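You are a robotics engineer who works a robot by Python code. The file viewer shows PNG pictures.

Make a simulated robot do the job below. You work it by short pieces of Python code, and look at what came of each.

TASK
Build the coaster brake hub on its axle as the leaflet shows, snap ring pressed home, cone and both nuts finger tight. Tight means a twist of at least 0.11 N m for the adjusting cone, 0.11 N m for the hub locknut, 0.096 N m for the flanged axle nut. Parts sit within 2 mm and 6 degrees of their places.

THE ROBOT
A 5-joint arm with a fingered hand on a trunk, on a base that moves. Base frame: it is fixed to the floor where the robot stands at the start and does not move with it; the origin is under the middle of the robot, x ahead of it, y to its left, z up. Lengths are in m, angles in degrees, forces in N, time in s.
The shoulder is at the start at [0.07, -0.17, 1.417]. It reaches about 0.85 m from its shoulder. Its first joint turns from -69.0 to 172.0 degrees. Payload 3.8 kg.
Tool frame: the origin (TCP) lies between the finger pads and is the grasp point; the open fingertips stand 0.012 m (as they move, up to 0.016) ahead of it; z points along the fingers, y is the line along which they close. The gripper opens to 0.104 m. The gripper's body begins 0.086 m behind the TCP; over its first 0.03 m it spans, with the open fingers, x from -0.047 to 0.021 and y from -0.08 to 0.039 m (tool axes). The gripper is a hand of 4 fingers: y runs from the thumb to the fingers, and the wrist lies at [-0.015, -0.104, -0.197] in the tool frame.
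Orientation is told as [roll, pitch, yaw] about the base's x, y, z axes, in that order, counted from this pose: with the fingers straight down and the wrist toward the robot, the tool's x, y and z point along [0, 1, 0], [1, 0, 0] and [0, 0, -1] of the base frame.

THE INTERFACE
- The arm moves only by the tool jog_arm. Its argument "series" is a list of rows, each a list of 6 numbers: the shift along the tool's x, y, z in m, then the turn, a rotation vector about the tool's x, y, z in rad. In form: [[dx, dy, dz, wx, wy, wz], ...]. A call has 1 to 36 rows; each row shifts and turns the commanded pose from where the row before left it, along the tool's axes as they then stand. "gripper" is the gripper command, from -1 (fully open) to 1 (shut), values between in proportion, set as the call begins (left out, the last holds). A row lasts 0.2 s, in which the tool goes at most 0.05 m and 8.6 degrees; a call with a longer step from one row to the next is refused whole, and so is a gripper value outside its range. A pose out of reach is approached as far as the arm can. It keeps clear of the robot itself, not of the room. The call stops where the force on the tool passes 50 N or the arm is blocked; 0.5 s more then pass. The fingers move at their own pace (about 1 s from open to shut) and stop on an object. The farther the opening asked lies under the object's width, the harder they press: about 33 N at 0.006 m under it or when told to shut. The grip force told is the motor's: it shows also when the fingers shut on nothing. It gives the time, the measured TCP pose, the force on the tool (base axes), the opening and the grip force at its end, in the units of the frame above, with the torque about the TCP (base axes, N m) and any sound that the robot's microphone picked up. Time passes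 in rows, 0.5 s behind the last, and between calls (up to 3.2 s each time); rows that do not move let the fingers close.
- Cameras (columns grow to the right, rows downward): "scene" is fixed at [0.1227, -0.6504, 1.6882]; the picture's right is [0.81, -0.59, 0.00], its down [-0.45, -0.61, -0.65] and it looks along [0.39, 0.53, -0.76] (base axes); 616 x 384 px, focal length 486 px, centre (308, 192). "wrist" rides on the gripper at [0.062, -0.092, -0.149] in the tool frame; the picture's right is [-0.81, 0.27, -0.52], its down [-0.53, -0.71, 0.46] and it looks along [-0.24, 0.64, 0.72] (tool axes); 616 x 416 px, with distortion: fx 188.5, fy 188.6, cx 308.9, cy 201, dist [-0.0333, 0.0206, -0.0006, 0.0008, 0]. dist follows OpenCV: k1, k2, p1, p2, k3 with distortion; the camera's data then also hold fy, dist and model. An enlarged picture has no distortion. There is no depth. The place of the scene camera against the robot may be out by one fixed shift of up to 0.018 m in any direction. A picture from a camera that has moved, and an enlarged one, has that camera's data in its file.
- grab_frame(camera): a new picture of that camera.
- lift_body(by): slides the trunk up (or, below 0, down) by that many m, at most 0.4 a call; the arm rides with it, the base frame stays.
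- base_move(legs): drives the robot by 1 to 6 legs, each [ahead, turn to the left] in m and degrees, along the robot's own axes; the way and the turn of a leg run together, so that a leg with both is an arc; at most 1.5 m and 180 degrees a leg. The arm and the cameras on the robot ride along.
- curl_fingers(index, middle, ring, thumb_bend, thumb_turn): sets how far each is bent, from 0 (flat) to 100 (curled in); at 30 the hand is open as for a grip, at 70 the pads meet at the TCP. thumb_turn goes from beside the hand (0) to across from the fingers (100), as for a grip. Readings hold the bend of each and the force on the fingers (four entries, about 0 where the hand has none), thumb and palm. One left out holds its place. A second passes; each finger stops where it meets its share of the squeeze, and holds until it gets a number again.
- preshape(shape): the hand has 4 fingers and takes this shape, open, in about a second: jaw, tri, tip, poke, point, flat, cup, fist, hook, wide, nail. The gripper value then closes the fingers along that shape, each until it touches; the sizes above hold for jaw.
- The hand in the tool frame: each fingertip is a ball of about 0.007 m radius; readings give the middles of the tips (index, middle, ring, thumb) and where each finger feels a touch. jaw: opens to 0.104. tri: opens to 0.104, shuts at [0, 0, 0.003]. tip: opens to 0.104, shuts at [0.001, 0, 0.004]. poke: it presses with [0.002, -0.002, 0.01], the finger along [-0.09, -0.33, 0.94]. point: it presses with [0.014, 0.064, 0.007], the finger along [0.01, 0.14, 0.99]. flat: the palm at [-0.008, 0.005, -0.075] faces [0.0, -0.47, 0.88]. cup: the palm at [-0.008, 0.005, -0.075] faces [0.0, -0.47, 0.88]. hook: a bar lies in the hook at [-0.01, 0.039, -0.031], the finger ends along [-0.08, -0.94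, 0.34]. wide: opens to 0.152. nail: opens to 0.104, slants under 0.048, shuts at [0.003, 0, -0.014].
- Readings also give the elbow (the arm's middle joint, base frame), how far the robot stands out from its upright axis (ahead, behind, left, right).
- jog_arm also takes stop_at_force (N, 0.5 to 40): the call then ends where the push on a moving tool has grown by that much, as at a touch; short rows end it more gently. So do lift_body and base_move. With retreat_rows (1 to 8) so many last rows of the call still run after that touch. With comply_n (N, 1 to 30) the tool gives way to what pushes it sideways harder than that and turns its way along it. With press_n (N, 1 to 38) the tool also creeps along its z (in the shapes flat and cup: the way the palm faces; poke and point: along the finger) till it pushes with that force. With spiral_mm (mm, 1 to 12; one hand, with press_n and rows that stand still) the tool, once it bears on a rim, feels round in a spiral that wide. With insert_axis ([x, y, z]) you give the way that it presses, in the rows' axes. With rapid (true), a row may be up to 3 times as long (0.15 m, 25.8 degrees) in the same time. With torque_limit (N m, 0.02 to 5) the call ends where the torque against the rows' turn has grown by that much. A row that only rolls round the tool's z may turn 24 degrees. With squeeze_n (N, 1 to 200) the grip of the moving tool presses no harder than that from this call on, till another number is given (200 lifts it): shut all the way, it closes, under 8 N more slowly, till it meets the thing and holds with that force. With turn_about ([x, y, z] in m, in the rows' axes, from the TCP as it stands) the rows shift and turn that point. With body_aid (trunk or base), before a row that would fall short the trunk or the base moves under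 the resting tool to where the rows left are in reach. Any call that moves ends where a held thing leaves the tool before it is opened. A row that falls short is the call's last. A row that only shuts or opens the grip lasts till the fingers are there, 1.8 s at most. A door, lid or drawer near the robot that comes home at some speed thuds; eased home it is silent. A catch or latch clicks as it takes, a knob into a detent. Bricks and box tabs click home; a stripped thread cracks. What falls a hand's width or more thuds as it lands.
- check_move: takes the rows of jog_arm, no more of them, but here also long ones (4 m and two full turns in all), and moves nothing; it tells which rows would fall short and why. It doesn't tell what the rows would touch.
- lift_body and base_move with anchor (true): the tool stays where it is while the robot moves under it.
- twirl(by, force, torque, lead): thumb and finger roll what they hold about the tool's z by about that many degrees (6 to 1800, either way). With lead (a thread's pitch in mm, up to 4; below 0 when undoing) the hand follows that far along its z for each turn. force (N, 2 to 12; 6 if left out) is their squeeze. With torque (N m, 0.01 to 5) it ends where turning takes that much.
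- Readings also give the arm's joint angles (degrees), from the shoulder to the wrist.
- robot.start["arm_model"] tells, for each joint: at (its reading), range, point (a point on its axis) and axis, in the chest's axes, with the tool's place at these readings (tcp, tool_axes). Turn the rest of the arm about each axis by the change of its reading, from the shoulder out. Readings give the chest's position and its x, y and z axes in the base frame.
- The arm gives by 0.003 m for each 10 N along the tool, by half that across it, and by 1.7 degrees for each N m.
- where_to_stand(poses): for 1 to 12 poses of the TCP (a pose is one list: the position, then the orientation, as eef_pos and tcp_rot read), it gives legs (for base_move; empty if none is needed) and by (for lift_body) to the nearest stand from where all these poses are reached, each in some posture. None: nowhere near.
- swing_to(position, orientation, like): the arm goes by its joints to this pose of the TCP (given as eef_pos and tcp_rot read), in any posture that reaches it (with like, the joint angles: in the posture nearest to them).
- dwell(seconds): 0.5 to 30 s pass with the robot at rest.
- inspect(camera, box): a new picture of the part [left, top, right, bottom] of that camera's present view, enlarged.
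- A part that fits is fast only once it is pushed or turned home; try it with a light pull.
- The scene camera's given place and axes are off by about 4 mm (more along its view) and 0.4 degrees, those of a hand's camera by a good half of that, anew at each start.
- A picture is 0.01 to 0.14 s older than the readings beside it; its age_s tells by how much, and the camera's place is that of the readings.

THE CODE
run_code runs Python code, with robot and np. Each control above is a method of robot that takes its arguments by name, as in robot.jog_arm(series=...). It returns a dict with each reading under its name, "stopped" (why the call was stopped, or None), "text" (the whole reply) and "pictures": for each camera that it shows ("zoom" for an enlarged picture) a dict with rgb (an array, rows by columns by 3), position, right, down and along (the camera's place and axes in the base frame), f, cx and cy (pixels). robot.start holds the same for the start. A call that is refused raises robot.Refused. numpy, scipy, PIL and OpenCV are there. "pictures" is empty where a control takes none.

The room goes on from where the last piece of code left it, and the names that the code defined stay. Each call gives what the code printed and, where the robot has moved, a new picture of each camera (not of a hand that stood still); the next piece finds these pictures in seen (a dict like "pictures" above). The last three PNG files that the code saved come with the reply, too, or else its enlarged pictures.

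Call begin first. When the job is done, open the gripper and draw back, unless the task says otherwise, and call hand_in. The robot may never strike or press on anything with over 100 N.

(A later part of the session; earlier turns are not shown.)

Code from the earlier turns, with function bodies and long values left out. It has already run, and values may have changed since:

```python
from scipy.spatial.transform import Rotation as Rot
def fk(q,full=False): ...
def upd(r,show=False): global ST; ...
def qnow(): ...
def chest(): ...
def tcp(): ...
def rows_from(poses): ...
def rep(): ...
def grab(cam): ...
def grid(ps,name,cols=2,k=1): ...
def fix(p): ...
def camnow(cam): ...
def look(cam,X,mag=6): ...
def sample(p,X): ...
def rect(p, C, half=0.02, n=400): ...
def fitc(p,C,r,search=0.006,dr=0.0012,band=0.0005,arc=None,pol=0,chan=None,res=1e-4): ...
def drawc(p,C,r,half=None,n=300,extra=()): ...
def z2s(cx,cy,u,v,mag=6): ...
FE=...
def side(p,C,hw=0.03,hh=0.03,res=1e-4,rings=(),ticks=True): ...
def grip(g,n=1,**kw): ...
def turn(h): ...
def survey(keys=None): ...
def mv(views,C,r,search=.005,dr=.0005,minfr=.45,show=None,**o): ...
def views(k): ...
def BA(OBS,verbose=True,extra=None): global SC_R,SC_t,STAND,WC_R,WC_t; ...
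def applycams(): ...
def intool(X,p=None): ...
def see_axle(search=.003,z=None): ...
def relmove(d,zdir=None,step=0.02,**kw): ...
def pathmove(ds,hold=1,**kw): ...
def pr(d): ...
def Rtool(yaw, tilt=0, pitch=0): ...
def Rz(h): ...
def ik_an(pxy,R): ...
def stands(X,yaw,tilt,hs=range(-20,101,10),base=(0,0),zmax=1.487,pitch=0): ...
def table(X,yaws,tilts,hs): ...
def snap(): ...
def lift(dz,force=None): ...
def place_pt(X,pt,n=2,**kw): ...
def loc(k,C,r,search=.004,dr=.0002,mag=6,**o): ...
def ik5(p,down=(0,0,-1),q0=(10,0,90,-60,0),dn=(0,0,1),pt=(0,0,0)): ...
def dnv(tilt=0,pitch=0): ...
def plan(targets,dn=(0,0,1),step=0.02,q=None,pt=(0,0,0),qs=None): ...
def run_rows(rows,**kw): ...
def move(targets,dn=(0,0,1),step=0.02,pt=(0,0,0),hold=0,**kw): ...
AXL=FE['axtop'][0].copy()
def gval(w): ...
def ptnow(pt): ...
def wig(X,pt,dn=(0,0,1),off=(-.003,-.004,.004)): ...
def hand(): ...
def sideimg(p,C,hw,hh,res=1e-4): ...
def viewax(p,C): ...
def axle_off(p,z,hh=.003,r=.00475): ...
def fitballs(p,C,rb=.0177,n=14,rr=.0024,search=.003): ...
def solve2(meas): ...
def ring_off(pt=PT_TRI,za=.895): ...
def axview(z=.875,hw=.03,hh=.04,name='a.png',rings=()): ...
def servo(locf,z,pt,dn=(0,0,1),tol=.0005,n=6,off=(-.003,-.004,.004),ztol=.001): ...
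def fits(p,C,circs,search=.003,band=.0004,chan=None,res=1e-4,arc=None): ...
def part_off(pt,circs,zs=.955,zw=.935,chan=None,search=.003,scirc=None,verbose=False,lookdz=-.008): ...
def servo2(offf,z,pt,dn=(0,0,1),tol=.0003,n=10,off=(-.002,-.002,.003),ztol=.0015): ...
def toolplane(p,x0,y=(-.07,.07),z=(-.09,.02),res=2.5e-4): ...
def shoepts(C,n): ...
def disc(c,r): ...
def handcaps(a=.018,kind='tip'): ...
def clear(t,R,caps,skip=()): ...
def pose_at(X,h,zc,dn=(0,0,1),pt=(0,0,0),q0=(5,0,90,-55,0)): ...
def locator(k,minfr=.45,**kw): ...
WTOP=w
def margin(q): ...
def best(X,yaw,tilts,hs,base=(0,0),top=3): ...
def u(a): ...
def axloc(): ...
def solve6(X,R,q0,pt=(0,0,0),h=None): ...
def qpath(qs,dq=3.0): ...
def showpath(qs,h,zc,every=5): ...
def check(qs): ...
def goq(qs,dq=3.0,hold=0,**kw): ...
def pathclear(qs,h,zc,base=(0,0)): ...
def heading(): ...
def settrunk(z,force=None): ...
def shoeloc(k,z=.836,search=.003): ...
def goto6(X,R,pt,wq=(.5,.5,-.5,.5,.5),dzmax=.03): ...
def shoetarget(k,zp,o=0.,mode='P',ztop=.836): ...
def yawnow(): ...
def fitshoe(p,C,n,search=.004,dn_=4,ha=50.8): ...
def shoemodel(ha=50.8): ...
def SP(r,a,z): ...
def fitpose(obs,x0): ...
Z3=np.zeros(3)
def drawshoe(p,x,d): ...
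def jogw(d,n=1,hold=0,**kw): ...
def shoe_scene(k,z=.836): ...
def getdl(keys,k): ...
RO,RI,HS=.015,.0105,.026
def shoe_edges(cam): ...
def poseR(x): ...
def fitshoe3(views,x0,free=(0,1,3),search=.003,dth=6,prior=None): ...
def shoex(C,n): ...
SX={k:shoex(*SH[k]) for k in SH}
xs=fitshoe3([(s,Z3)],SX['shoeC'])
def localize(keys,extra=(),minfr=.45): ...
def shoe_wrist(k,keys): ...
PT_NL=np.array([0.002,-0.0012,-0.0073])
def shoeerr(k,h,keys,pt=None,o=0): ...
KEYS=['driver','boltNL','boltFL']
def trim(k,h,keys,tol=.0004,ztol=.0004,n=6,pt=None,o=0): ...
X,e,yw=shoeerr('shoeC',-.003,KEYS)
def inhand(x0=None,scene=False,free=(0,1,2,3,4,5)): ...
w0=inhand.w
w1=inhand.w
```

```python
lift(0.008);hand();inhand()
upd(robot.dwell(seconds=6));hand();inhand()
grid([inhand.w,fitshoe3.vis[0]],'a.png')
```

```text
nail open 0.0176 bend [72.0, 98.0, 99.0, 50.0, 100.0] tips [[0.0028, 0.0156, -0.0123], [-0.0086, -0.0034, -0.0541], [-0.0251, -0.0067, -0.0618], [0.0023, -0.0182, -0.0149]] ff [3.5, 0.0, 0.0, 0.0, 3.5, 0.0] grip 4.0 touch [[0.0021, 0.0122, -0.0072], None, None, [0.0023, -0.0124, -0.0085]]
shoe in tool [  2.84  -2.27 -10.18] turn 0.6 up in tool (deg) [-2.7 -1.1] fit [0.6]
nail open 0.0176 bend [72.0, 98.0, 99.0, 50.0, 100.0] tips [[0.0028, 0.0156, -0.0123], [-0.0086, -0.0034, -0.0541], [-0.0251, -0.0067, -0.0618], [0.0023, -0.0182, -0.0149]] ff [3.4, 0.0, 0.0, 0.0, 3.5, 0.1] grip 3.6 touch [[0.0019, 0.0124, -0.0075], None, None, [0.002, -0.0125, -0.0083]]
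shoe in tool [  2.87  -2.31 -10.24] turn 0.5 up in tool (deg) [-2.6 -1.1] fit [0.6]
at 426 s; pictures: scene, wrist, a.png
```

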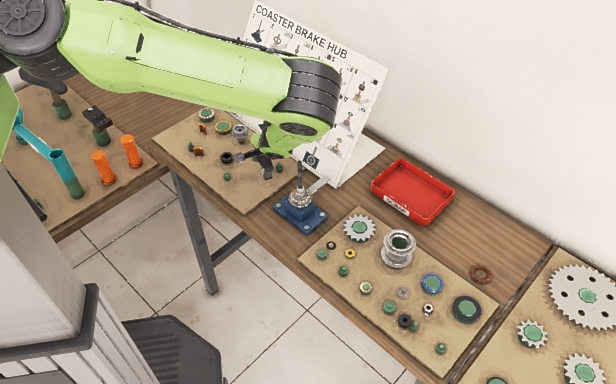

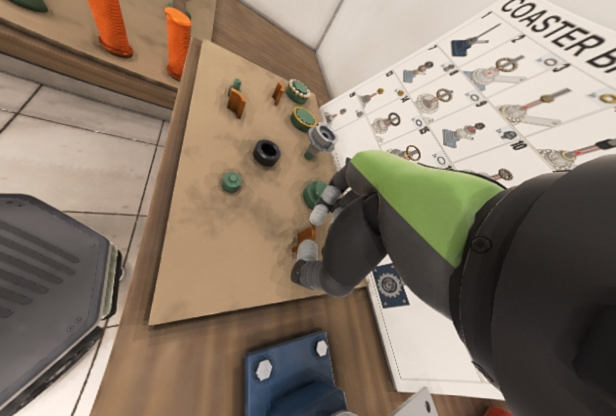

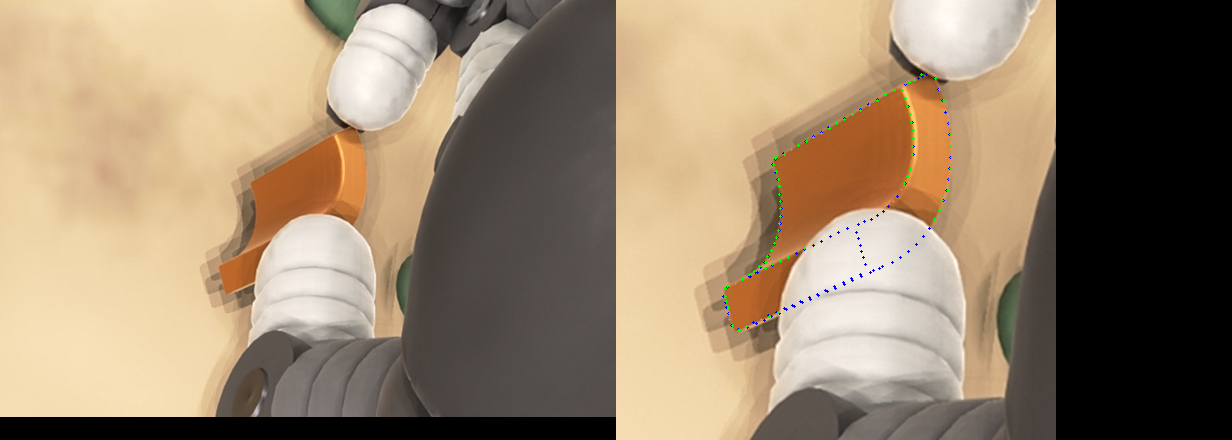

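```python
def getgrip(x):
    t,R=tcp();return R.T@(x[:3]-t),R.T@poseR(x)
GP,GR=getgrip(inhand())
def shoepose(n,h,out=0.):
    "tool pose that holds the shoe upright, facing n, h above its seat, out away from the axle"
    X=AXL*[1,1,0]+(.00964+out)*u(n)+[0,0,.8955+h];return X,Rz(n)@GR.T
settrunk(1.46)
X,R=shoepose(39.7,.003)
qT,zc,e=solve6(X,R,[-53,134,92,53,46],GP,29);print(qT,zc,e)
via=[-56,105,108,15,62]
print(pathclear([qnow(),via,qT],heading(),1.46),check([via,qT]))
print([pathclear([qT],h,1.36) for h in(63,50,40,29)])
goq([via,qT],dq=2.5);hand()
settrunk(1.36);turn(29);hand()
qT,zc,e=solve6(X,R,qT,GP);print(qT,zc,e)
goq([qT],hold=1);settrunk(zc+.10);rep();hand();xh=inhand()
grid([inhand.w,fitshoe3.vis[0]],'a.png')
```

```text
shoe in tool [  2.85  -2.29 -10.2 ] turn 0.5 up in tool (deg) [-2.6 -1.1] fit [0.58]
[-53.1601 132.71    94.0544  48.5959  44.0504] 1.1975849151380493 1.6684345528505192e-11
leaflet 0.127 axle 0.076 lowest z 0.929 max tilt 3 every row is in reach
['leaflet 0.163 axle 0.284 lowest z 1.031 max tilt 3', 'leaflet 0.152 axle 0.195 lowest z 1.031 max tilt 3', 'leaflet 0.161 axle 0.119 lowest z 1.031 max tilt 3', 'leaflet 0.189 axle 0.056 lowest z 1.031 max tilt 3']
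nail open 0.0187 bend [72.0, 98.0, 100.0, 50.0, 100.0] tips [[0.0035, 0.0156, -0.014], [-0.0088, -0.0032, -0.0556], [-0.0241, -0.0043, -0.0618], [0.0024, -0.018, -0.0148]] ff [4.5, 0.0, 0.0, 0.0, 4.5, 0.1] grip 3.9 touch [[0.0008, 0.0124, -0.0065], None, None, [0.001, -0.0131, -0.0079]]
chest [-0.0005  0.0008  1.3599] heading 29.0 [-0.0, -0.0026, 28.8]
nail open 0.0185 bend [72.0, 98.0, 100.0, 50.0, 100.0] tips [[0.0035, 0.0156, -0.014], [-0.0088, -0.0032, -0.0556], [-0.0248, -0.0048, -0.0631], [0.0024, -0.018, -0.0148]] ff [3.0, 0.1, 0.0, 0.0, 3.0, 0.1] grip 4.0 touch [[0.0023, 0.0123, -0.0075], None, None, [0.0016, -0.0118, -0.0086]]
[-53.2098 132.6578  93.866   48.7345  43.9717] 1.1978256981181234 1.1960183999506858e-09
t 440.6 tcp [ 0.5306 -0.0814  0.9889] [ -2.5   1.  129.2] eef [ 0.531  -0.0822  0.9882] q [-53.2 132.8  93.7  49.1  44.1] F [0.2, 0.1, 0.1] open 0.0185 grip 3.6 
nail open 0.0185 bend [72.0, 98.0, 100.0, 50.0, 100.0] tips [[0.003, 0.0174, -0.0133], [-0.0088, -0.0032, -0.0556], [-0.0248, -0.0048, -0.0631], [0.0031, -0.0169, -0.0147]] ff [3.9, 0.1, 0.0, 0.0, 4.0, 0.0] grip 3.6 touch [[0.0022, 0.0121, -0.0088], None, None, [0.0021, -0.0124, -0.0079]]
shoe in tool [  2.57  -1.22 -10.41] turn 0.0 up in tool (deg) [-5.3  0.6] fit [0.65]
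at 441 s; pictures: scene, wrist, a.png
```

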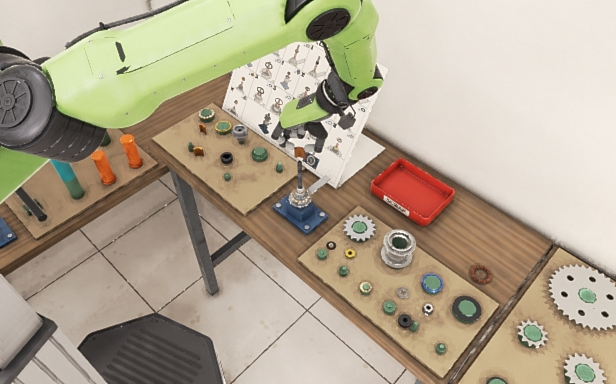

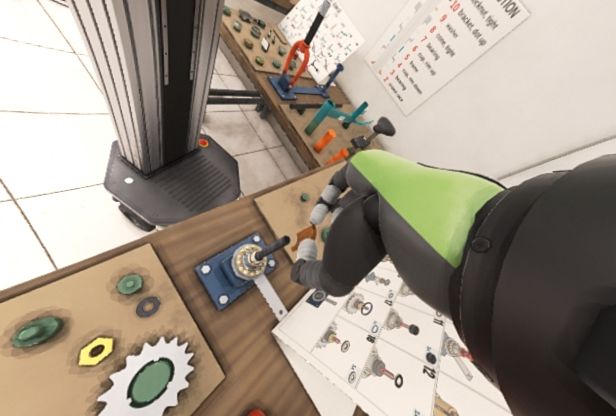

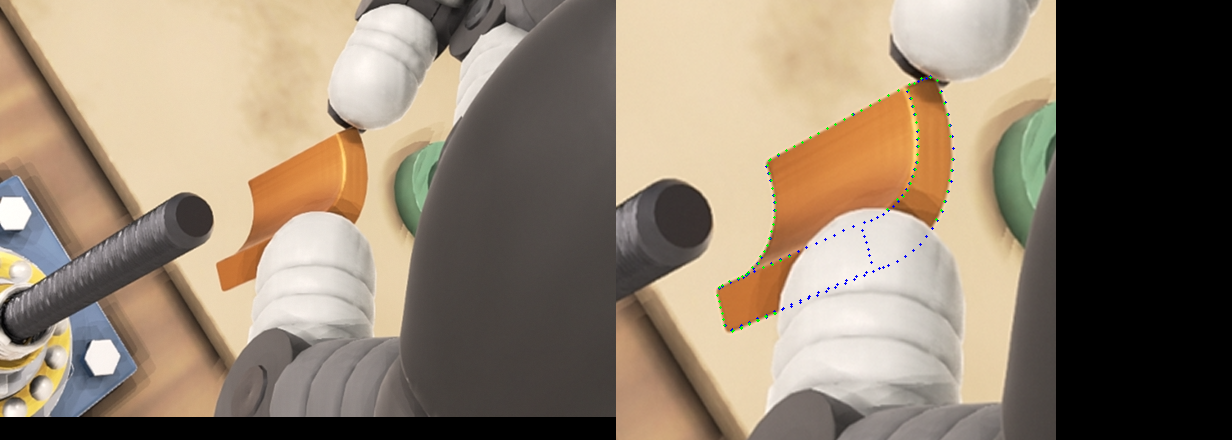

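```python
C=AXL*[1,1,0]+[0,0,.8565];s=look('scene',C);print('flange',fitc(WTOP,C,.025,search=.001,dr=.0008))
BK=['boltNL','boltFL','boltNR','boltR']
FE['axtop'][1]=.0035
def shoe_at(n,x0=None,scene=True,keys=None,show=True):
    dl=localize(keys or (BK+(['axtop'] if intool(AXL)[2]>.005 else [])))
    t,R=tcp()
    if x0 is None:
        Rs=R@GR;zv=Rs[:,2];x0=np.r_[t+R@GP-dl,np.arctan2(Rs[1,0],Rs[0,0]),-zv[1],zv[0]]
    w=look('wrist',x0[:3]+dl-[0,0,.012]);V=[(w,dl)]
    x=fitshoe3(V,x0,search=.0015,dth=3);x=fitshoe3(V,x,free=range(6),search=0,prior=np.array([0,0,.3,0,0,0]))
    if scene:
        s=look('scene',x0[:3]-[0,0,.012]);V.append((s,Z3));x=fitshoe3(V,x,free=range(6),search=0);x=fitshoe3(V,x,free=range(6),search=0)
    Rs=poseR(x);foot=x[:3]+Rs@[0,0,-HS];er,et=u(n),u(n+90);ref=AXL*[1,1,0]+.00964*er
    o=dict(x=x,dl=dl,foot=foot,fr=((foot-ref)@er),ft=((foot-ref)@et),tr=(x[:3]-ref)@er,tt=(x[:3]-ref)@et,th=(np.degrees(x[3])-n+180)%360-180,h=foot[2]-.8695,ps=V)
    print('foot out %.2f side %.2f | top out %.2f side %.2f | turn %.1f | foot over shelf %.1f | fit'%(o['fr']*1e3,o['ft']*1e3,o['tr']*1e3,o['tt']*1e3,o['th'],o['h']*1e3),fitshoe3.fr)
    o['GP'],o['GR']=R.T@(x[:3]+dl-t),R.T@Rs
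    return o
localize.last=np.zeros(3)
GP,GR=getgrip(xh)
o=shoe_at(39.7);print(o['GP']*1e3);grid(fitshoe3.vis,'a.png')
```

```text
flange (array([ 0.5214, -0.0907,  0.8565]), np.float64(0.024967559156954058), 0.04998291862241026, np.float64(0.9555555555555556))
seen minus known [ 1.24 -1.5  -0.38] res [0.07, 0.13, 0.11, 0.11, 0.2]
foot out -0.62 side 1.61 | top out 0.52 side 2.55 | turn -1.1 | foot over shelf 103.6 | fit [0.55, 0.48]
[ 2.5182 -0.8564 -9.8465]
at 441 s; pictures: a.png
```

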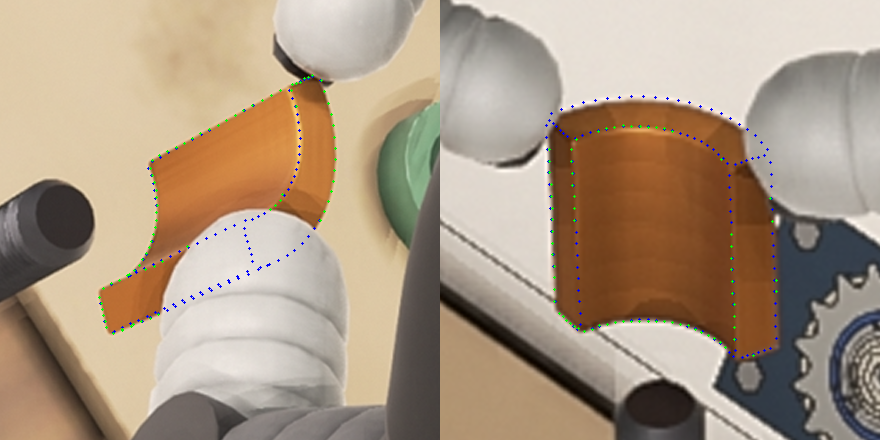

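```python
GP,GR=o['GP'],o['GR'];TILT=11
def shoego(n,o,top_out,top_side,ztop,turn=0.,tilt=None):
    X=AXL*[1,1,0]+(.00964+top_out)*u(n)+top_side*u(n+90)+[0,0,ztop]+o['dl']
    return goto6(X,Rtool(yawnow()+turn,TILT if tilt is None else tilt),GP)
X=AXL*[1,1,0]+(.00964+.010)*u(39.7)+[0,0,1.0]
for h in (29,31,33): print(h,solve6(X,Rtool(130.5,11),qnow(),GP,h))
turn(31.5)
q,zc,e=solve6(X+o['dl'],Rtool(130.5,11),qnow(),GP);print(q,zc,chest()[0][2]);print(pathclear([qnow(),q],heading(),chest()[0][2]+.03))
lift(.03);goq([q],dq=1.5,hold=1);settrunk(zc);rep();hand()
GR0=GR.copy();t,R=tcp()
```

```text
29 (array([-52.2248, 141.0753,  84.0763,  68.9008,  56.1796]), np.float64(1.2344192059326726), np.float64(1.0063032596387435e-10))
31 (array([-56.9455, 138.2292,  83.3844,  65.2444,  53.6921]), np.float64(1.2749472845938807), np.float64(7.495044140994122e-13))
33 (array([-60.3311, 135.5124,  82.5335,  62.9131,  51.8401]), np.float64(1.303679358519072), np.float64(5.410130905786287e-13))
chest [ 0.0002 -0.0016  1.2968] heading 31.59 [-0.001, 0.0039, 31.5]
[-58.094  137.4544  82.8531  64.7035  53.1226] 1.2835055994263742 1.2968
leaflet 0.160 axle 0.035 lowest z 0.998 max tilt 11
t 446.7 tcp [ 0.5381 -0.0771  0.9895] [ 11.    0.3 130.8] eef [ 0.5382 -0.077   0.9881] q [-58.1 137.8  82.8  64.7  53.1] F [-1.4, 0.1, 0.0] open 0.0185 grip 3.6 
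nail open 0.0185 bend [72.0, 98.0, 100.0, 50.0, 100.0] tips [[0.003, 0.0174, -0.0133], [-0.0088, -0.0032, -0.0556], [-0.0248, -0.0048, -0.0631], [0.002, -0.0161, -0.015]] ff [3.7, 0.1, 0.1, 0.0, 3.7, 0.0] grip 3.6 touch [[0.0023, 0.012, -0.0073], None, None, [0.0019, -0.0117, -0.0078]]
at 447 s; pictures: scene, wrist
```

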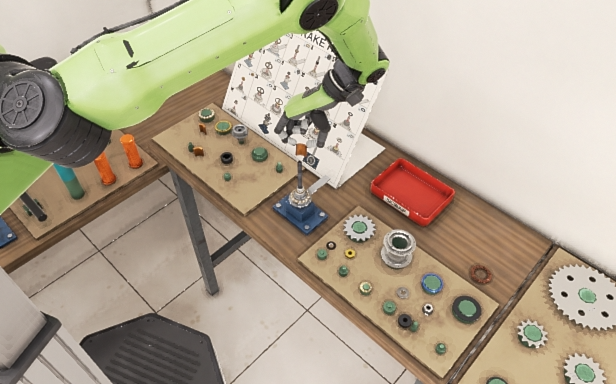

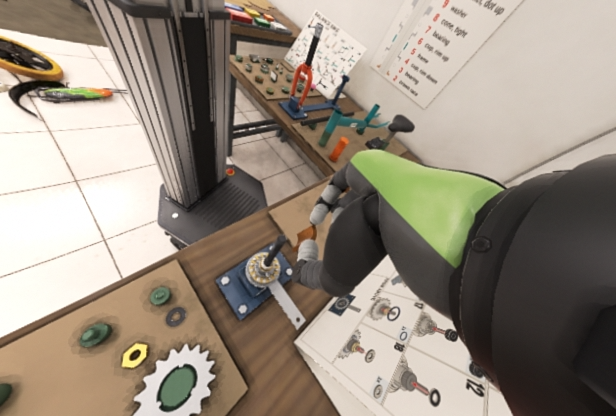

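```python
def regrip_fit(leans=(-8,-5,-2,1,4,7,10)):
    "find the shoe's pivot angle in the pinch"
    t,R=tcp();w=look('wrist',t+R@GP-[0,0,.012]);best=None
    for a in leans:
        Rs=Rtool(yawnow(),0)@Rtool(0,0).T@Rz(-90);Rs=R@Rot.from_euler('y',-a,degrees=True).as_matrix()@Rtool(0,0).T@Rz(-90);zv=Rs[:,2]
        x0=np.r_[t+R@GP,np.arctan2(Rs[1,0],Rs[0,0]),-zv[1],zv[0]]
        x=fitshoe3([(w,Z3)],x0,search=.001,dth=0);x=fitshoe3([(w,Z3)],x,free=range(6),search=0,prior=np.array([0,0,.5,0,0,0]))
        if best is None or fitshoe3.fr[0]>best[0]: best=(fitshoe3.fr[0],x)
    x=best[1];Rs=poseR(x);print('shoe in tool',(R.T@(x[:3]-t)*1e3).round(2),'up in tool',np.degrees((R.T@Rs[:,2])[:2]).round(1),'fit',best[0])
    return getgrip(x)
GP,GR=regrip_fit()
o=shoe_at(39.7);GP,GR=o['GP'],o['GR'];grid(fitshoe3.vis,'a.png')
```

```text
shoe in tool [ 1.99 -0.91 -9.9 ] up in tool [-4.2  0.7] fit 0.66
weak boltNL 0.36
seen minus known [ 1.91 -1.88  0.51] res [0.17, 0.19, 0.06, 0.07]
foot out 4.86 side 1.09 | top out 11.44 side 1.62 | turn 2.2 | foot over shelf 104.2 | fit [0.52, 0.64]
at 447 s; pictures: a.png
```

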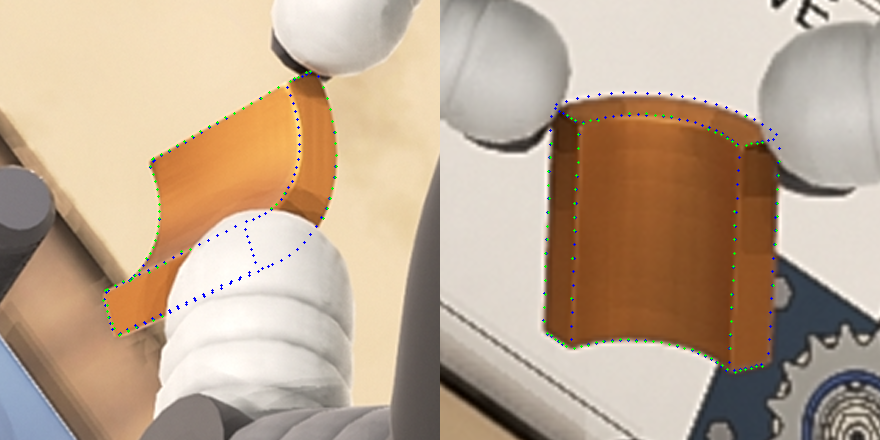

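```python
def shoestep(n,o,foot_out,h,g=1.0,gt=1.0):
    "move the hand so that the foot comes to foot_out, centred, h over the shelf"
    d=(foot_out-o['fr'])*u(n)*g-o['ft']*u(n+90)*g+[0,0,h-o['h']]
    return goto6(ptnow(GP)+d,Rtool(yawnow()-o['th']*gt,TILT),GP,wq=(.3,.3,-.3,.3,.3))
shoestep(39.7,o,.003,.095);o=shoe_at(39.7);GP,GR=o['GP'],o['GR']
lift(.017-o['h'],1.5);rep();hand()
o=shoe_at(39.7);GP,GR=o['GP'],o['GR'];grid(fitshoe3.vis+[side(p,AXL*[1,1,0]+[0,0,.89],.022,.022) for p,d in o['ps']],'a.png')
```

```text
weak boltFL 0.31
seen minus known [ 0.61 -2.41 -1.37] res [0.26, 0.19, 0.07, 0.12]
foot out 2.60 side 0.34 | top out 9.21 side 0.36 | turn 0.4 | foot over shelf 94.4 | fit [0.52, 0.57]
t 454.4 tcp [ 0.5368 -0.0791  0.9006] [ 11.2  -0.3 128.4] eef [ 0.5375 -0.0806  0.9005] q [-57.3 136.3  83.2  64.5  54.6] F [1.1, -0.2, -0.2] open 0.0175 grip 3.8 
nail open 0.0175 bend [72.0, 98.0, 100.0, 50.0, 100.0] tips [[0.0025, 0.0154, -0.0128], [-0.0088, -0.0032, -0.0556], [-0.0248, -0.0048, -0.0631], [0.0026, -0.0162, -0.015]] ff [4.1, 0.1, 0.0, 0.0, 4.0, 0.0] grip 3.8 touch [[0.0023, 0.0122, -0.0075], None, None, [0.0005, -0.0129, -0.0079]]
weak boltNL 0.33
weak boltFL 0.42
seen minus known [ 0.97 -1.1  -1.93] res [0.02, 0.02]
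foot out 2.72 side -0.99 | top out 9.95 side 0.53 | turn -0.6 | foot over shelf 16.5 | fit [0.5, 0.38]
at 454 s; pictures: scene, wrist, a.png
```

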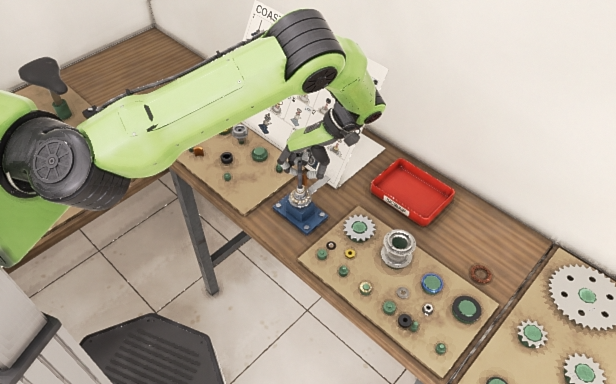

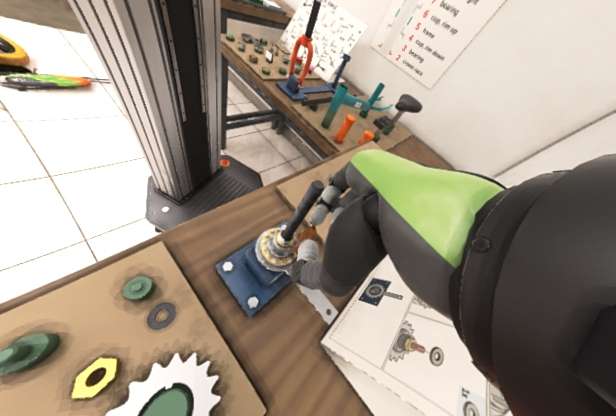

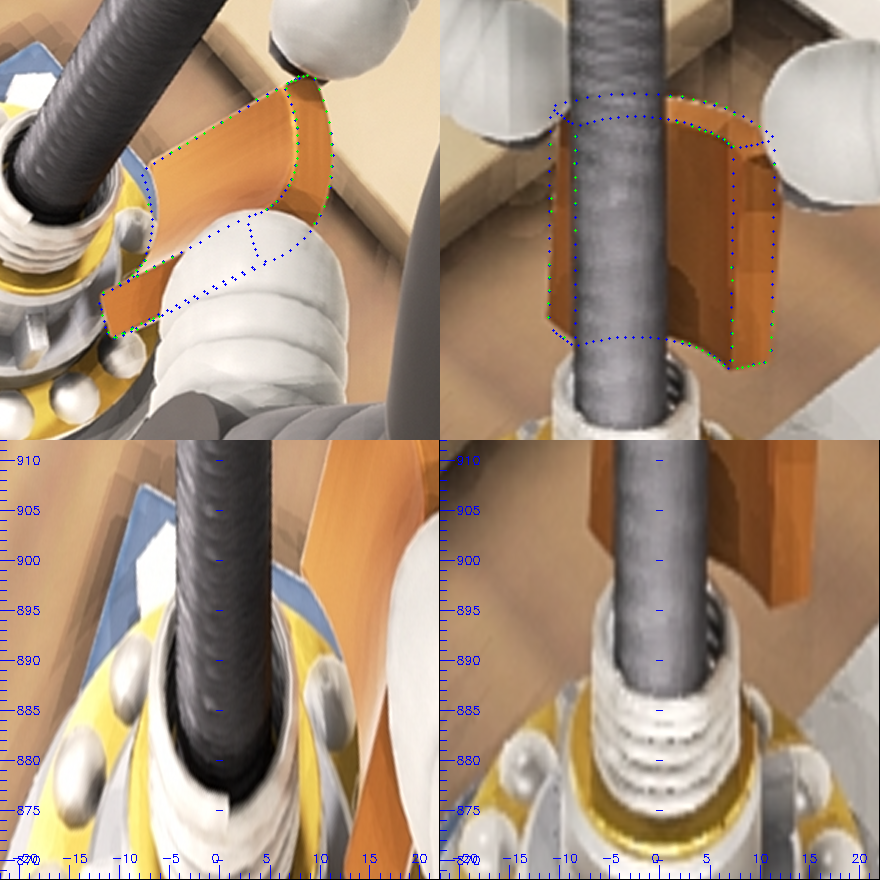

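```python
FE['flange']=[AXL*[1,1,0]+[0,0,.8565],.025,dict()]
BK=['boltNR','boltR','flange','boltNL','boltFL']
def localize(keys,extra=(),minfr=.45):
    A=np.zeros((3,3));b=np.zeros(3);rr=[];obs=list(extra);used=[]
    for k in keys:
        C,r,o=FE[k];w=look('wrist',C)
        if w is None: continue
        c,r_,e,fr=fitc(w,C+localize.last*[1,1,0],r,search=.004,dr=.0002 if k!='flange' else 1e-6,**o)
        if fr>(minfr if k!='flange' else .33): obs.append((C,c,w['position']));used.append(k)
    for C,c,o in obs:
        d=(c-o)/np.linalg.norm(c-o);M=np.eye(3)-np.outer(d,d);A+=M;b+=M@(c-C);rr.append((M,c-C))
    x=np.linalg.solve(A+.01*np.eye(3),b+.01*localize.last);print('seen-known',(x*1e3).round(2),used,[float(round(np.linalg.norm(M@(v-x))*1e3,2)) for M,v in rr]);localize.last=x;return x
def sview(n,name='a.png',z=.885):
    global o,GP,GR
    o=shoe_at(n);GP,GR=o['GP'],o['GR'];grid(fitshoe3.vis+[side(p,AXL*[1,1,0]+[0,0,z],.022,.022) for p,d in o['ps']],name);return o
shoestep(39.7,o,.0018,.013);rep();sview(39.7);hand()
```

```text
t 456.1 tcp [ 0.5364 -0.0801  0.8964] [ 10.9   0.5 128.9] eef [ 0.5356 -0.081   0.8962] q [-58.4 136.7  83.5  62.9  53.8] F [0.0, 0.4, -0.6] open 0.0175 grip 4.1 
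Traceback (most recent call last):
  File "code94", line 17, in <module>
    shoestep(39.7,o,.0018,.013);rep();sview(39.7);hand()
                                      ~~~~~^^^^^^
  File "code94", line 16, in sview
    o=shoe_at(n);GP,GR=o['GP'],o['GR'];grid(fitshoe3.vis+[side(p,AXL*[1,1,0]+[0,0,z],.022,.022) for p,d in o['ps']],name);return o
  File "code90", line 6, in shoe_at
    dl=localize(keys or (BK+(['axtop'] if intool(AXL)[2]>.005 else [])))
  File "code94", line 9, in localize
    c,r_,e,fr=fitc(w,C+localize.last*[1,1,0],r,search=.004,dr=.0002 if k!='flange' else 1e-6,**o)
                       ^^^^^^^^^^^^^
AttributeError: 'function' object has no attribute 'last'
at 456 s; pictures: scene, wrist, 948_zoom.png
```

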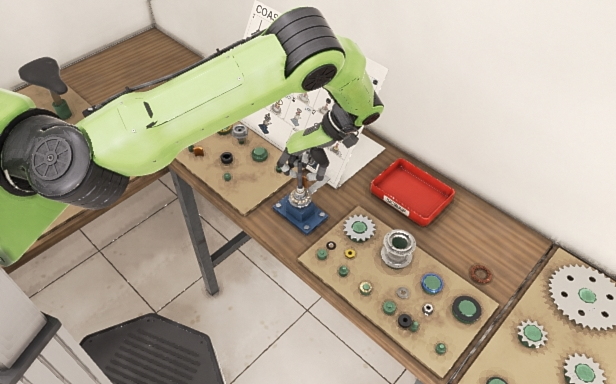

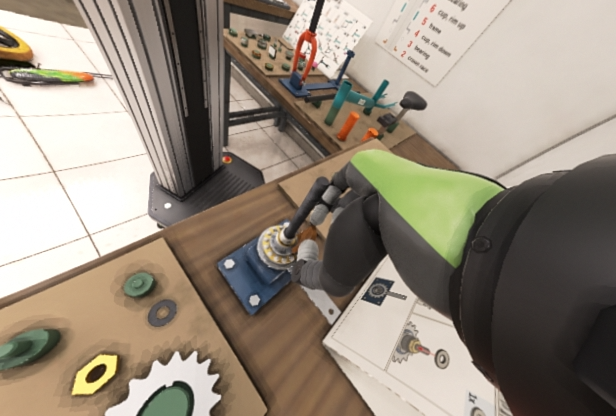

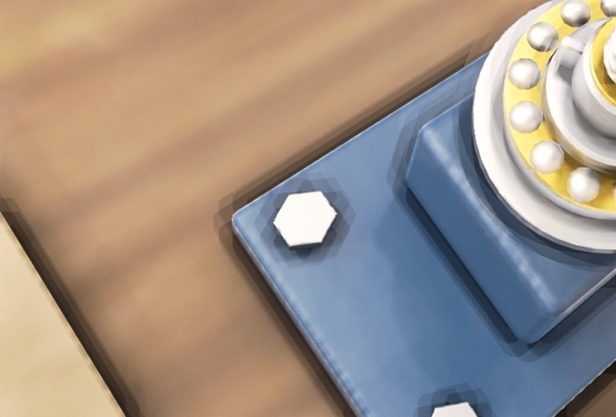

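```python
localize.last=np.array([.001,-.0015,-.001])
sview(39.7);hand()
```

```text
seen-known [ 1.47 -1.38  0.06] ['boltNR', 'boltR', 'flange'] [0.12, 0.07, 0.12]
foot out 1.90 side -1.07 | top out 8.22 side -0.58 | turn -0.4 | foot over shelf 11.3 | fit [0.45, 0.44]
nail open 0.0175 bend [72.0, 98.0, 100.0, 50.0, 100.0] tips [[0.0025, 0.0154, -0.0128], [-0.0088, -0.0032, -0.0556], [-0.0248, -0.0048, -0.0631], [0.0026, -0.0162, -0.015]] ff [4.0, 0.1, 0.1, 0.1, 3.9, 0.1] grip 4.1 touch [[0.0024, 0.0116, -0.0072], None, None, [0.0015, -0.0125, -0.0083]]
at 456 s; pictures: a.png
```

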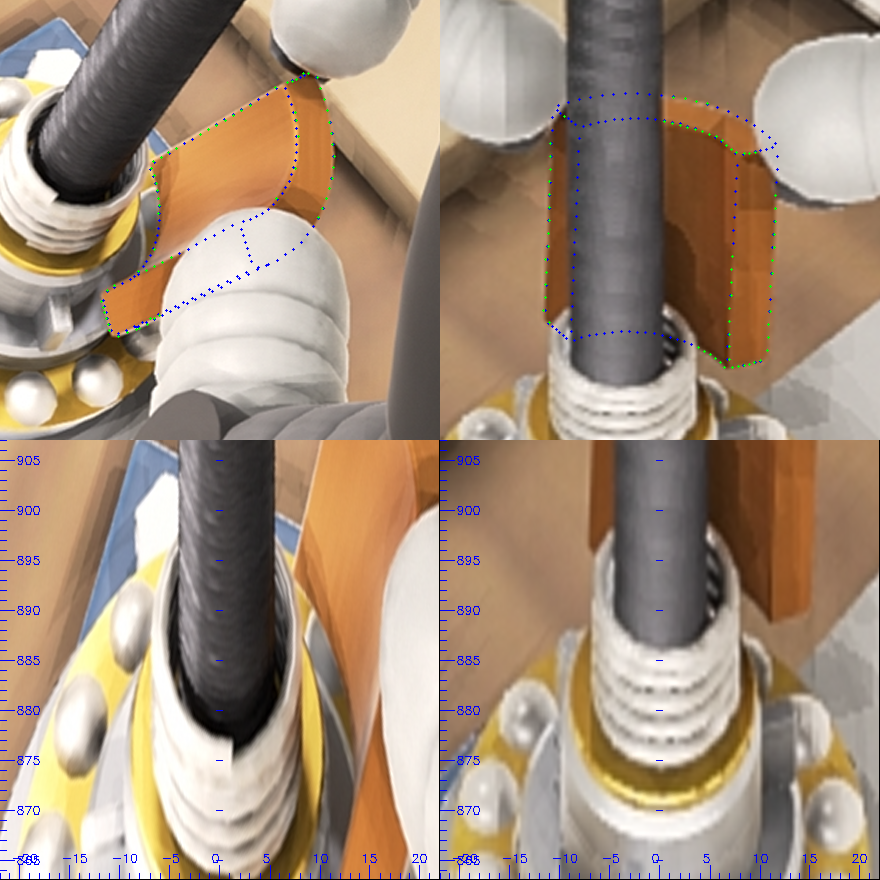

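```python
def shoewig(n,dr,dt,dz=0.,off=(.0015,.001,.0015)):
    X=ptnow(GP)+dr*u(n)+dt*u(n+90)+[0,0,dz];of=off[0]*u(n)+off[1]*np.sign(-dt)*u(n+90)+[0,0,off[2]]
    return move([X+of,X] if any(off) else [X],dnv(TILT),pt=GP,hold=1)
shoewig(39.7,.0014-o['fr'],-o['ft']);sview(39.7)
if abs(o['ft'])<.0008 and .0005<o['fr']<.0025:
    lift(.004-o['h'],1.5);rep();sview(39.7);hand()
```

```text
seen-known [ 2.14 -1.48 -0.13] ['boltNR', 'boltR', 'flange'] [0.18, 0.05, 0.14]
foot out 1.43 side 0.10 | top out 7.91 side 0.65 | turn 2.8 | foot over shelf 12.2 | fit [0.5, 0.51]
t 458.2 tcp [ 0.5358 -0.0795  0.8894] [ 11.1  -0.1 131.8] eef [ 0.5356 -0.0798  0.8879] q [-59.1 137.8  82.7  64.7  51.7] F [0.3, 0.1, 0.0] open 0.0175 grip 3.7 
seen-known [ 2.23 -1.78  1.04] ['boltNR', 'boltR', 'flange'] [0.15, 0.08, 0.12]
foot out 1.43 side 0.42 | top out 8.15 side 0.86 | turn 4.1 | foot over shelf 3.2 | fit [0.4, 0.43]
nail open 0.0175 bend [72.0, 98.0, 100.0, 50.0, 100.0] tips [[0.0025, 0.0154, -0.0128], [-0.0088, -0.0032, -0.0556], [-0.0248, -0.0048, -0.0631], [0.0026, -0.0162, -0.015]] ff [4.1, 0.0, 0.0, 0.1, 3.8, 0.0] grip 3.7 touch [[0.0017, 0.0123, -0.0074], None, None, [0.0012, -0.0122, -0.0084]]
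at 458 s; pictures: scene, wrist, a.png
```

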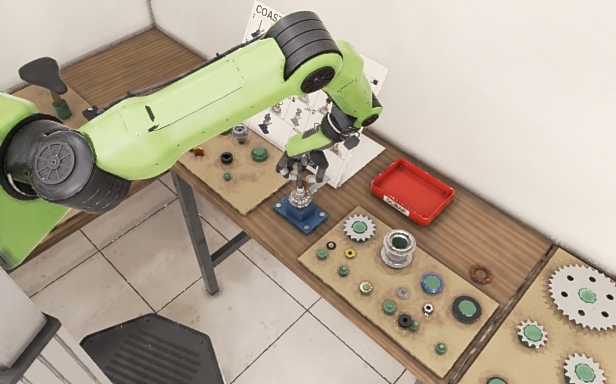

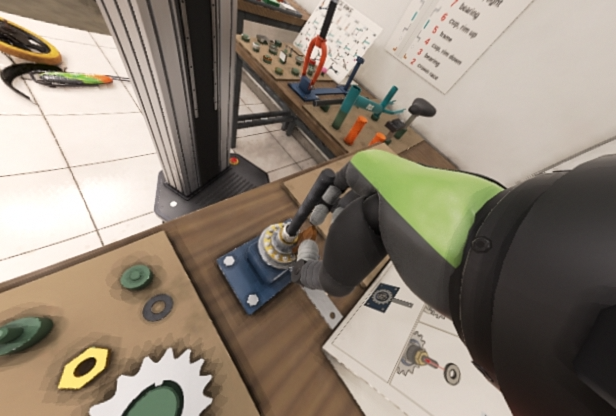

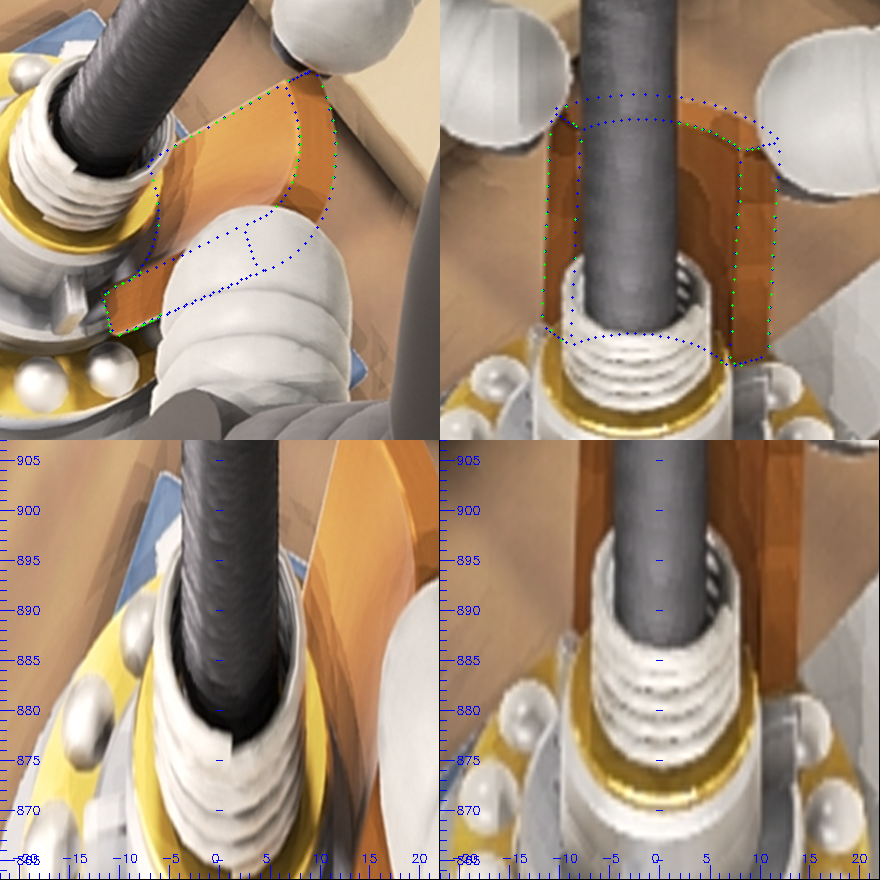

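```python
def tiltof(R): return np.degrees(np.arctan2(R[2,0],-R[2,2]))
def plan_y(X,yaw,pt,n=4,pitch=0.):
    c,Rc=chest();q=qnow();X0=ptnow(pt);R0=tcp()[1];y0=R0[:,1];y1=Rtool(yaw,0,pitch)[:,1];qs=[]
    for i in range(1,n+1):
        y=y0+(y1-y0)*i/n;y/=np.linalg.norm(y)
        q,e=ik5(Rc.T@(X0+(X-X0)*i/n-c),Rc.T@y,q,(0,1,0),pt)
        if e>1e-4: raise RuntimeError('plan_y %s'%q)
        qs.append(q)
    print('  end q',q.round(1),'tilt',round(tiltof(Rc@fk(q)[1]),1));return qs
n=39.7;print(tiltof(tcp()[1]))
for dr,dth in ((0,-4),(-.004,-4),(-.008,-4),(-.008,0)):
    print(dr,dth,end='');plan_y(ptnow(GP)+dr*u(n),yawnow()+dth,GP)
    print('   6dof dz',solve6(ptnow(GP)+dr*u(n),Rtool(yawnow()+dth,11),qnow(),GP)[1]-chest()[0][2])
```

```text
11.10061440220989
0 -4  end q [-57.3 135.4  84.8  61.5  53.7] tilt 9.6
   6dof dz -0.0036814363178705456
-0.004 -4  end q [-58.5 136.4  83.4  63.8  55.3] tilt 12.5
   6dof dz 0.004018352508829981
-0.008 -4  end q [-59.8 137.4  82.1  66.1  56.7] tilt 15.3
   6dof dz 0.011314297673148399
-0.008 0  end q [-62.4 140.5  79.   70.4  55.5] tilt 18.2
   6dof dz 0.015625543121707386
at 458 s; pictures: none, as the robot has not moved
```

```python
import inspect as _i
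rep()
print(GP,GR,o)
```

```text
t 458.2 tcp [ 0.5358 -0.0795  0.8894] [ 11.1  -0.1 131.8] eef [ 0.5356 -0.0798  0.8879] q [-59.1 137.8  82.7  64.7  51.7] F [0.3, 0.1, 0.0] open 0.0175 grip 3.7 
[ 0.0018 -0.0014 -0.0093] [[-0.9971  0.0339 -0.0683]
 [ 0.0334  0.9994  0.0085]
 [ 0.0686  0.0062 -0.9976]] {'x': array([ 0.5345, -0.0787,  0.8978,  0.7645, -0.1803,  0.1904]), 'dl': array([ 0.0022, -0.0018,  0.001 ]), 'foot': array([ 0.5296, -0.0833,  0.8727]), 'fr': np.float64(0.001425962169167645), 'ft': np.float64(0.0004218429696815863), 'tr': np.float64(0.008151495327505805), 'tt': np.float64(0.0008628801235782916), 'th': np.float64(4.100807240238055), 'h': np.float64(0.0032115771715420793), 'ps': [({'position': array([ 0.5717, -0.1689,  1.0444]), 'right': array([0.4847, 0.8004, 0.3527]), 'down': array([ 0.7983, -0.24  , -0.5524]), 'along': array([-0.3575,  0.5493, -0.7553]), 'f': 1129.4, 'cx': 319.8, 'cy': -29.8, 'age_s': 0.027, 'rgb': array([[[203, 166, 127],
        [200, 164, 126],
        [200, 165, 127],
        ...,
        [102,  96,  95],
        [103,  96,  94],
        [103,  97,  93]],

       [[202, 166, 127],
        [201, 165, 127],
        [201, 165, 127],
        ...,
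        [102,  96,  93],
        [102,  95,  93],
        [103,  97,  94]],

       [[201, 165, 126],
        [202, 166, 127],
        [200, 165, 126],
        ...,
        [101,  94,  92],
        [102,  96,  92],
        [103,  97,  93]],

       ...,

       [[ 52,  76, 105],
        [ 52,  76, 105],
        [ 50,  74, 102],
        ...,
        [ 58,  52,  49],
        [ 58,  52,  49],
        [ 58,  52,  49]],

       [[ 54,  77, 107],
        [ 53,  77, 106],
        [ 50,  74, 103],
        ...,
        [ 58,  52,  49],
        [ 58,  52,  49],
        [ 58,  53,  49]],

       [[ 56,  79, 109],
        [ 53,  77, 107],
        [ 51,  75, 104],
        ...,
        [ 58,  53,  49],
        [ 58,  53,  50],
        [ 57,  52,  49]]], shape=(417, 616, 3), dtype=uint8), 'raw': {'position': array([ 0.5729, -0.17  ,  1.0456]), 'right': array([0.4842, 0.8009, 0.3523]), 'down': array([ 0.7989, -0.2405, -0.5513]), 'along': array([-0.3569,  0.5483, -0.7563]), 'f': 1129.4, 'cx': 319.8, 'cy': -29.8, 'age_s': 0.027}, 'cam': 'wrist', 'tcp': (array([ 0.5358, -0.0795,  0.8894]), array([[-0.7312, -0.6667, -0.1443],
       [-0.6544,  0.7453, -0.1275],
       [ 0.1925,  0.0012, -0.9813]])), 'q': array([-59.1, 137.8,  82.7,  64.7,  51.7])}, array([ 0.0022, -0.0018,  0.001 ])), ({'position': array([ 0.1229, -0.6518,  1.6778]), 'right': array([ 0.8045, -0.5939,  0.0058]), 'down': array([-0.4474, -0.6125, -0.6516]), 'along': array([ 0.3906,  0.5216, -0.7585]), 'f': 2907.2, 'cx': 346.9, 'cy': 245.8, 'age_s': 0.027, 'rgb': array([[[193, 167, 130],
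        [192, 166, 129],
        [190, 166, 128],
        ...,
        [243, 235, 226],
        [250, 241, 233],
        [250, 241, 232]],

       [[191, 166, 128],
        [191, 166, 129],
        [191, 166, 129],
        ...,
        [241, 232, 223],
        [245, 236, 227],
        [221, 212, 202]],

       [[190, 165, 128],
        [191, 166, 128],
        [192, 166, 128],
        ...,
        [241, 232, 222],
        [241, 232, 223],
        [219, 211, 201]],

       ...,

       [[175, 138, 105],
        [173, 137, 103],
        [174, 138, 104],
        ...,
        [205, 185, 146],
        [203, 183, 145],
        [203, 183, 144]],

       [[179, 144, 108],
        [178, 142, 107],
        [180, 144, 108],
        ...,
        [203, 184, 145],
        [203, 183, 145],
        [201, 182, 142]],

       [[183, 148, 111],
        [180, 145, 108],
        [178, 143, 106],
        ...,
        [203, 184, 145],
        [204, 184, 145],
        [203, 183, 144]]], shape=(384, 616, 3), dtype=uint8), 'raw': {'position': array([ 0.1227, -0.6504,  1.6882]), 'right': array([ 0.8075, -0.5898,  0.    ]), 'down': array([-0.4465, -0.6114, -0.6533]), 'along': array([ 0.3853,  0.5276, -0.7571]), 'f': 2907.2, 'cx': 346.9, 'cy': 245.8, 'age_s': 0.027}, 'cam': 'scene', 'tcp': (array([ 0.5358, -0.0795,  0.8894]), array([[-0.7312, -0.6667, -0.1443],
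       [-0.6544,  0.7453, -0.1275],
       [ 0.1925,  0.0012, -0.9813]])), 'q': array([-59.1, 137.8,  82.7,  64.7,  51.7])}, array([0., 0., 0.]))], 'GP': array([ 0.0018, -0.0014, -0.0093]), 'GR': array([[-0.9971,  0.0339, -0.0683],
       [ 0.0334,  0.9994,  0.0085],
       [ 0.0686,  0.0062, -0.9976]])}
at 458 s; pictures: none, as the robot has not moved
```

```python
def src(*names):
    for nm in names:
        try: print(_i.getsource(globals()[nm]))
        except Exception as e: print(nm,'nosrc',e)
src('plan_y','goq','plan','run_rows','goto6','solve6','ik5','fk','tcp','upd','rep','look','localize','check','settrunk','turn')
```

```text
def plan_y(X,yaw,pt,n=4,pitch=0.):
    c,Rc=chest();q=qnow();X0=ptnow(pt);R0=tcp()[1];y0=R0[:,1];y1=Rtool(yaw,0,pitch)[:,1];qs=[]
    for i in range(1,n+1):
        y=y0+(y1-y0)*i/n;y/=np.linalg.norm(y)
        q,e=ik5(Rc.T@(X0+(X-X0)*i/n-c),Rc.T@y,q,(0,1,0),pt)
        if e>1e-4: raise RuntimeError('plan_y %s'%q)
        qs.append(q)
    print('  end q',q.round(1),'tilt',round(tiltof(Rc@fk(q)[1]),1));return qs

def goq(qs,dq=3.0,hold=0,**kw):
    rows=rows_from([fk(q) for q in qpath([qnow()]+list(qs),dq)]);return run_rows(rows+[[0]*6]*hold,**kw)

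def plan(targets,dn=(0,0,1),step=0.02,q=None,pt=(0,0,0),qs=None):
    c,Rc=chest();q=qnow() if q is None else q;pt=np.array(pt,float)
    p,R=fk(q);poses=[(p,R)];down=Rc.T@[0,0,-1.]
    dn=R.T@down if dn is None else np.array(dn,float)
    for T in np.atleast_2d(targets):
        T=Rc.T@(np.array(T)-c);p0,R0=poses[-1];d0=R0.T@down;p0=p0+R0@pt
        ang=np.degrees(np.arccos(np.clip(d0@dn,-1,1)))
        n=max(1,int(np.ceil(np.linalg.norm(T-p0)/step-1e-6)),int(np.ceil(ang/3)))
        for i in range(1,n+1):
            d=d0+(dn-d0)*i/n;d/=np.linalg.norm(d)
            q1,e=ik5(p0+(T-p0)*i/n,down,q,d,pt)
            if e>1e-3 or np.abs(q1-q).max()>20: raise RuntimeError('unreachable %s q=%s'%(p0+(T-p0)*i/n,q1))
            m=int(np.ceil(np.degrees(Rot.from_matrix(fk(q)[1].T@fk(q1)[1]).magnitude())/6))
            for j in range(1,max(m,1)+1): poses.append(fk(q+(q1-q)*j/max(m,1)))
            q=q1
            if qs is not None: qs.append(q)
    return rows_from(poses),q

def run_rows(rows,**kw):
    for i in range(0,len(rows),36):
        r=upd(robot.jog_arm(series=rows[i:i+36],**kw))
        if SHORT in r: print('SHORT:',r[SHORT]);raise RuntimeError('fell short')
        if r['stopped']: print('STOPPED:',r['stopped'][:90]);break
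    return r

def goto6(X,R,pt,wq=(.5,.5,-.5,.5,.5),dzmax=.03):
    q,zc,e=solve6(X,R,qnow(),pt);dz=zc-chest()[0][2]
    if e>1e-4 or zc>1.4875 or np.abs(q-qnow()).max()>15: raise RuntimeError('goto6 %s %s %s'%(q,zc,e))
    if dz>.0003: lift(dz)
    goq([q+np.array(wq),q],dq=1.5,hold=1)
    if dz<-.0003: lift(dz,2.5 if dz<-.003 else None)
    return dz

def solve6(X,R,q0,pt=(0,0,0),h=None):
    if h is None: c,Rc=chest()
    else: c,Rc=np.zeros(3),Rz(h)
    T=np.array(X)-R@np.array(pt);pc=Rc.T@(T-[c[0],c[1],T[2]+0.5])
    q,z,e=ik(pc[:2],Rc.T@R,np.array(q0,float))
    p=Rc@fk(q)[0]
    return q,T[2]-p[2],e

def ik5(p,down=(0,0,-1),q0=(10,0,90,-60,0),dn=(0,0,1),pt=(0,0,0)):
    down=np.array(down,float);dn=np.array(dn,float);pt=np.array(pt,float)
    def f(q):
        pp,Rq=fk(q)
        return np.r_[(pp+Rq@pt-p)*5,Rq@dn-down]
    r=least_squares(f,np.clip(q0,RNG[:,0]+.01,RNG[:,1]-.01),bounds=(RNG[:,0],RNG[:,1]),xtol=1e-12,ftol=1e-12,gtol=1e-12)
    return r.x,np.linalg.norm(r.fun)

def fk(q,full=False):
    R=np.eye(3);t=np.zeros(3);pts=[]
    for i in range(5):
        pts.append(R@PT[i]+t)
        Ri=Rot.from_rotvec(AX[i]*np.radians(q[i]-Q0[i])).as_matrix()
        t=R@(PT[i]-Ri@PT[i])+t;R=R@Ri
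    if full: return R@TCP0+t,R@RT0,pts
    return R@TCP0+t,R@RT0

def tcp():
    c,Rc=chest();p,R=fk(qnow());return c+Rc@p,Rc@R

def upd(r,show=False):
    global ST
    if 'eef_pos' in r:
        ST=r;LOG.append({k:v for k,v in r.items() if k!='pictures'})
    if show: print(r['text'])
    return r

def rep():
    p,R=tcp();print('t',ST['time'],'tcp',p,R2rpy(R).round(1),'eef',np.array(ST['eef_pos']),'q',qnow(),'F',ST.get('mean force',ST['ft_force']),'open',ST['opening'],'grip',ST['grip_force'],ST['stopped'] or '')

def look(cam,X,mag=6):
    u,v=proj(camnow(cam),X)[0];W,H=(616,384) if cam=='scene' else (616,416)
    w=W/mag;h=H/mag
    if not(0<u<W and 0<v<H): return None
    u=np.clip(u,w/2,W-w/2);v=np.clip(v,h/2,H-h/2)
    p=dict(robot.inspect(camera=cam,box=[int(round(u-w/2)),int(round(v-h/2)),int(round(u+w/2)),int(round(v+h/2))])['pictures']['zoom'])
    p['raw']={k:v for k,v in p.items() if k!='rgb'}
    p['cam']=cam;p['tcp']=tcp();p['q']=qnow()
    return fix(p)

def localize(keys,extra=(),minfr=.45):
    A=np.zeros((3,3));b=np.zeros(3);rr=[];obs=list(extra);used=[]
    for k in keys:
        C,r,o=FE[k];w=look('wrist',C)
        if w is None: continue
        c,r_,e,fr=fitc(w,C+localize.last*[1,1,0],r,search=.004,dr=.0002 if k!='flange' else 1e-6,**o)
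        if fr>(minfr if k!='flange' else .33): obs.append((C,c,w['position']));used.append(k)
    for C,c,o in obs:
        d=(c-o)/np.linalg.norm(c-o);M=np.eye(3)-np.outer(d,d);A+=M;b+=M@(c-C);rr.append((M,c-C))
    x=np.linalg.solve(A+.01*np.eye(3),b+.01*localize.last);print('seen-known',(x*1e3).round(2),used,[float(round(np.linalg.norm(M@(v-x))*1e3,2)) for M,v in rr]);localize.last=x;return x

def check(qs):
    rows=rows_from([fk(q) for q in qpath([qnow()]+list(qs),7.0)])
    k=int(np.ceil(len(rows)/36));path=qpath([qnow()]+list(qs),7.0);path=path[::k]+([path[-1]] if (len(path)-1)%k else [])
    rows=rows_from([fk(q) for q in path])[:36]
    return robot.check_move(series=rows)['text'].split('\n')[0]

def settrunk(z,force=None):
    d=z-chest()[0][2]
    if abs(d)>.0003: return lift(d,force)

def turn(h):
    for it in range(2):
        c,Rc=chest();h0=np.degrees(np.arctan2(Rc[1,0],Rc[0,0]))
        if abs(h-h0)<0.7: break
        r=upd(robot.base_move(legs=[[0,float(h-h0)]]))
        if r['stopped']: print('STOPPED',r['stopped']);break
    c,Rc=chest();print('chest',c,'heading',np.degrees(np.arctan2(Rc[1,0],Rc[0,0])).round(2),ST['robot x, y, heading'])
at 458 s; pictures: none, as the robot has not moved
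```

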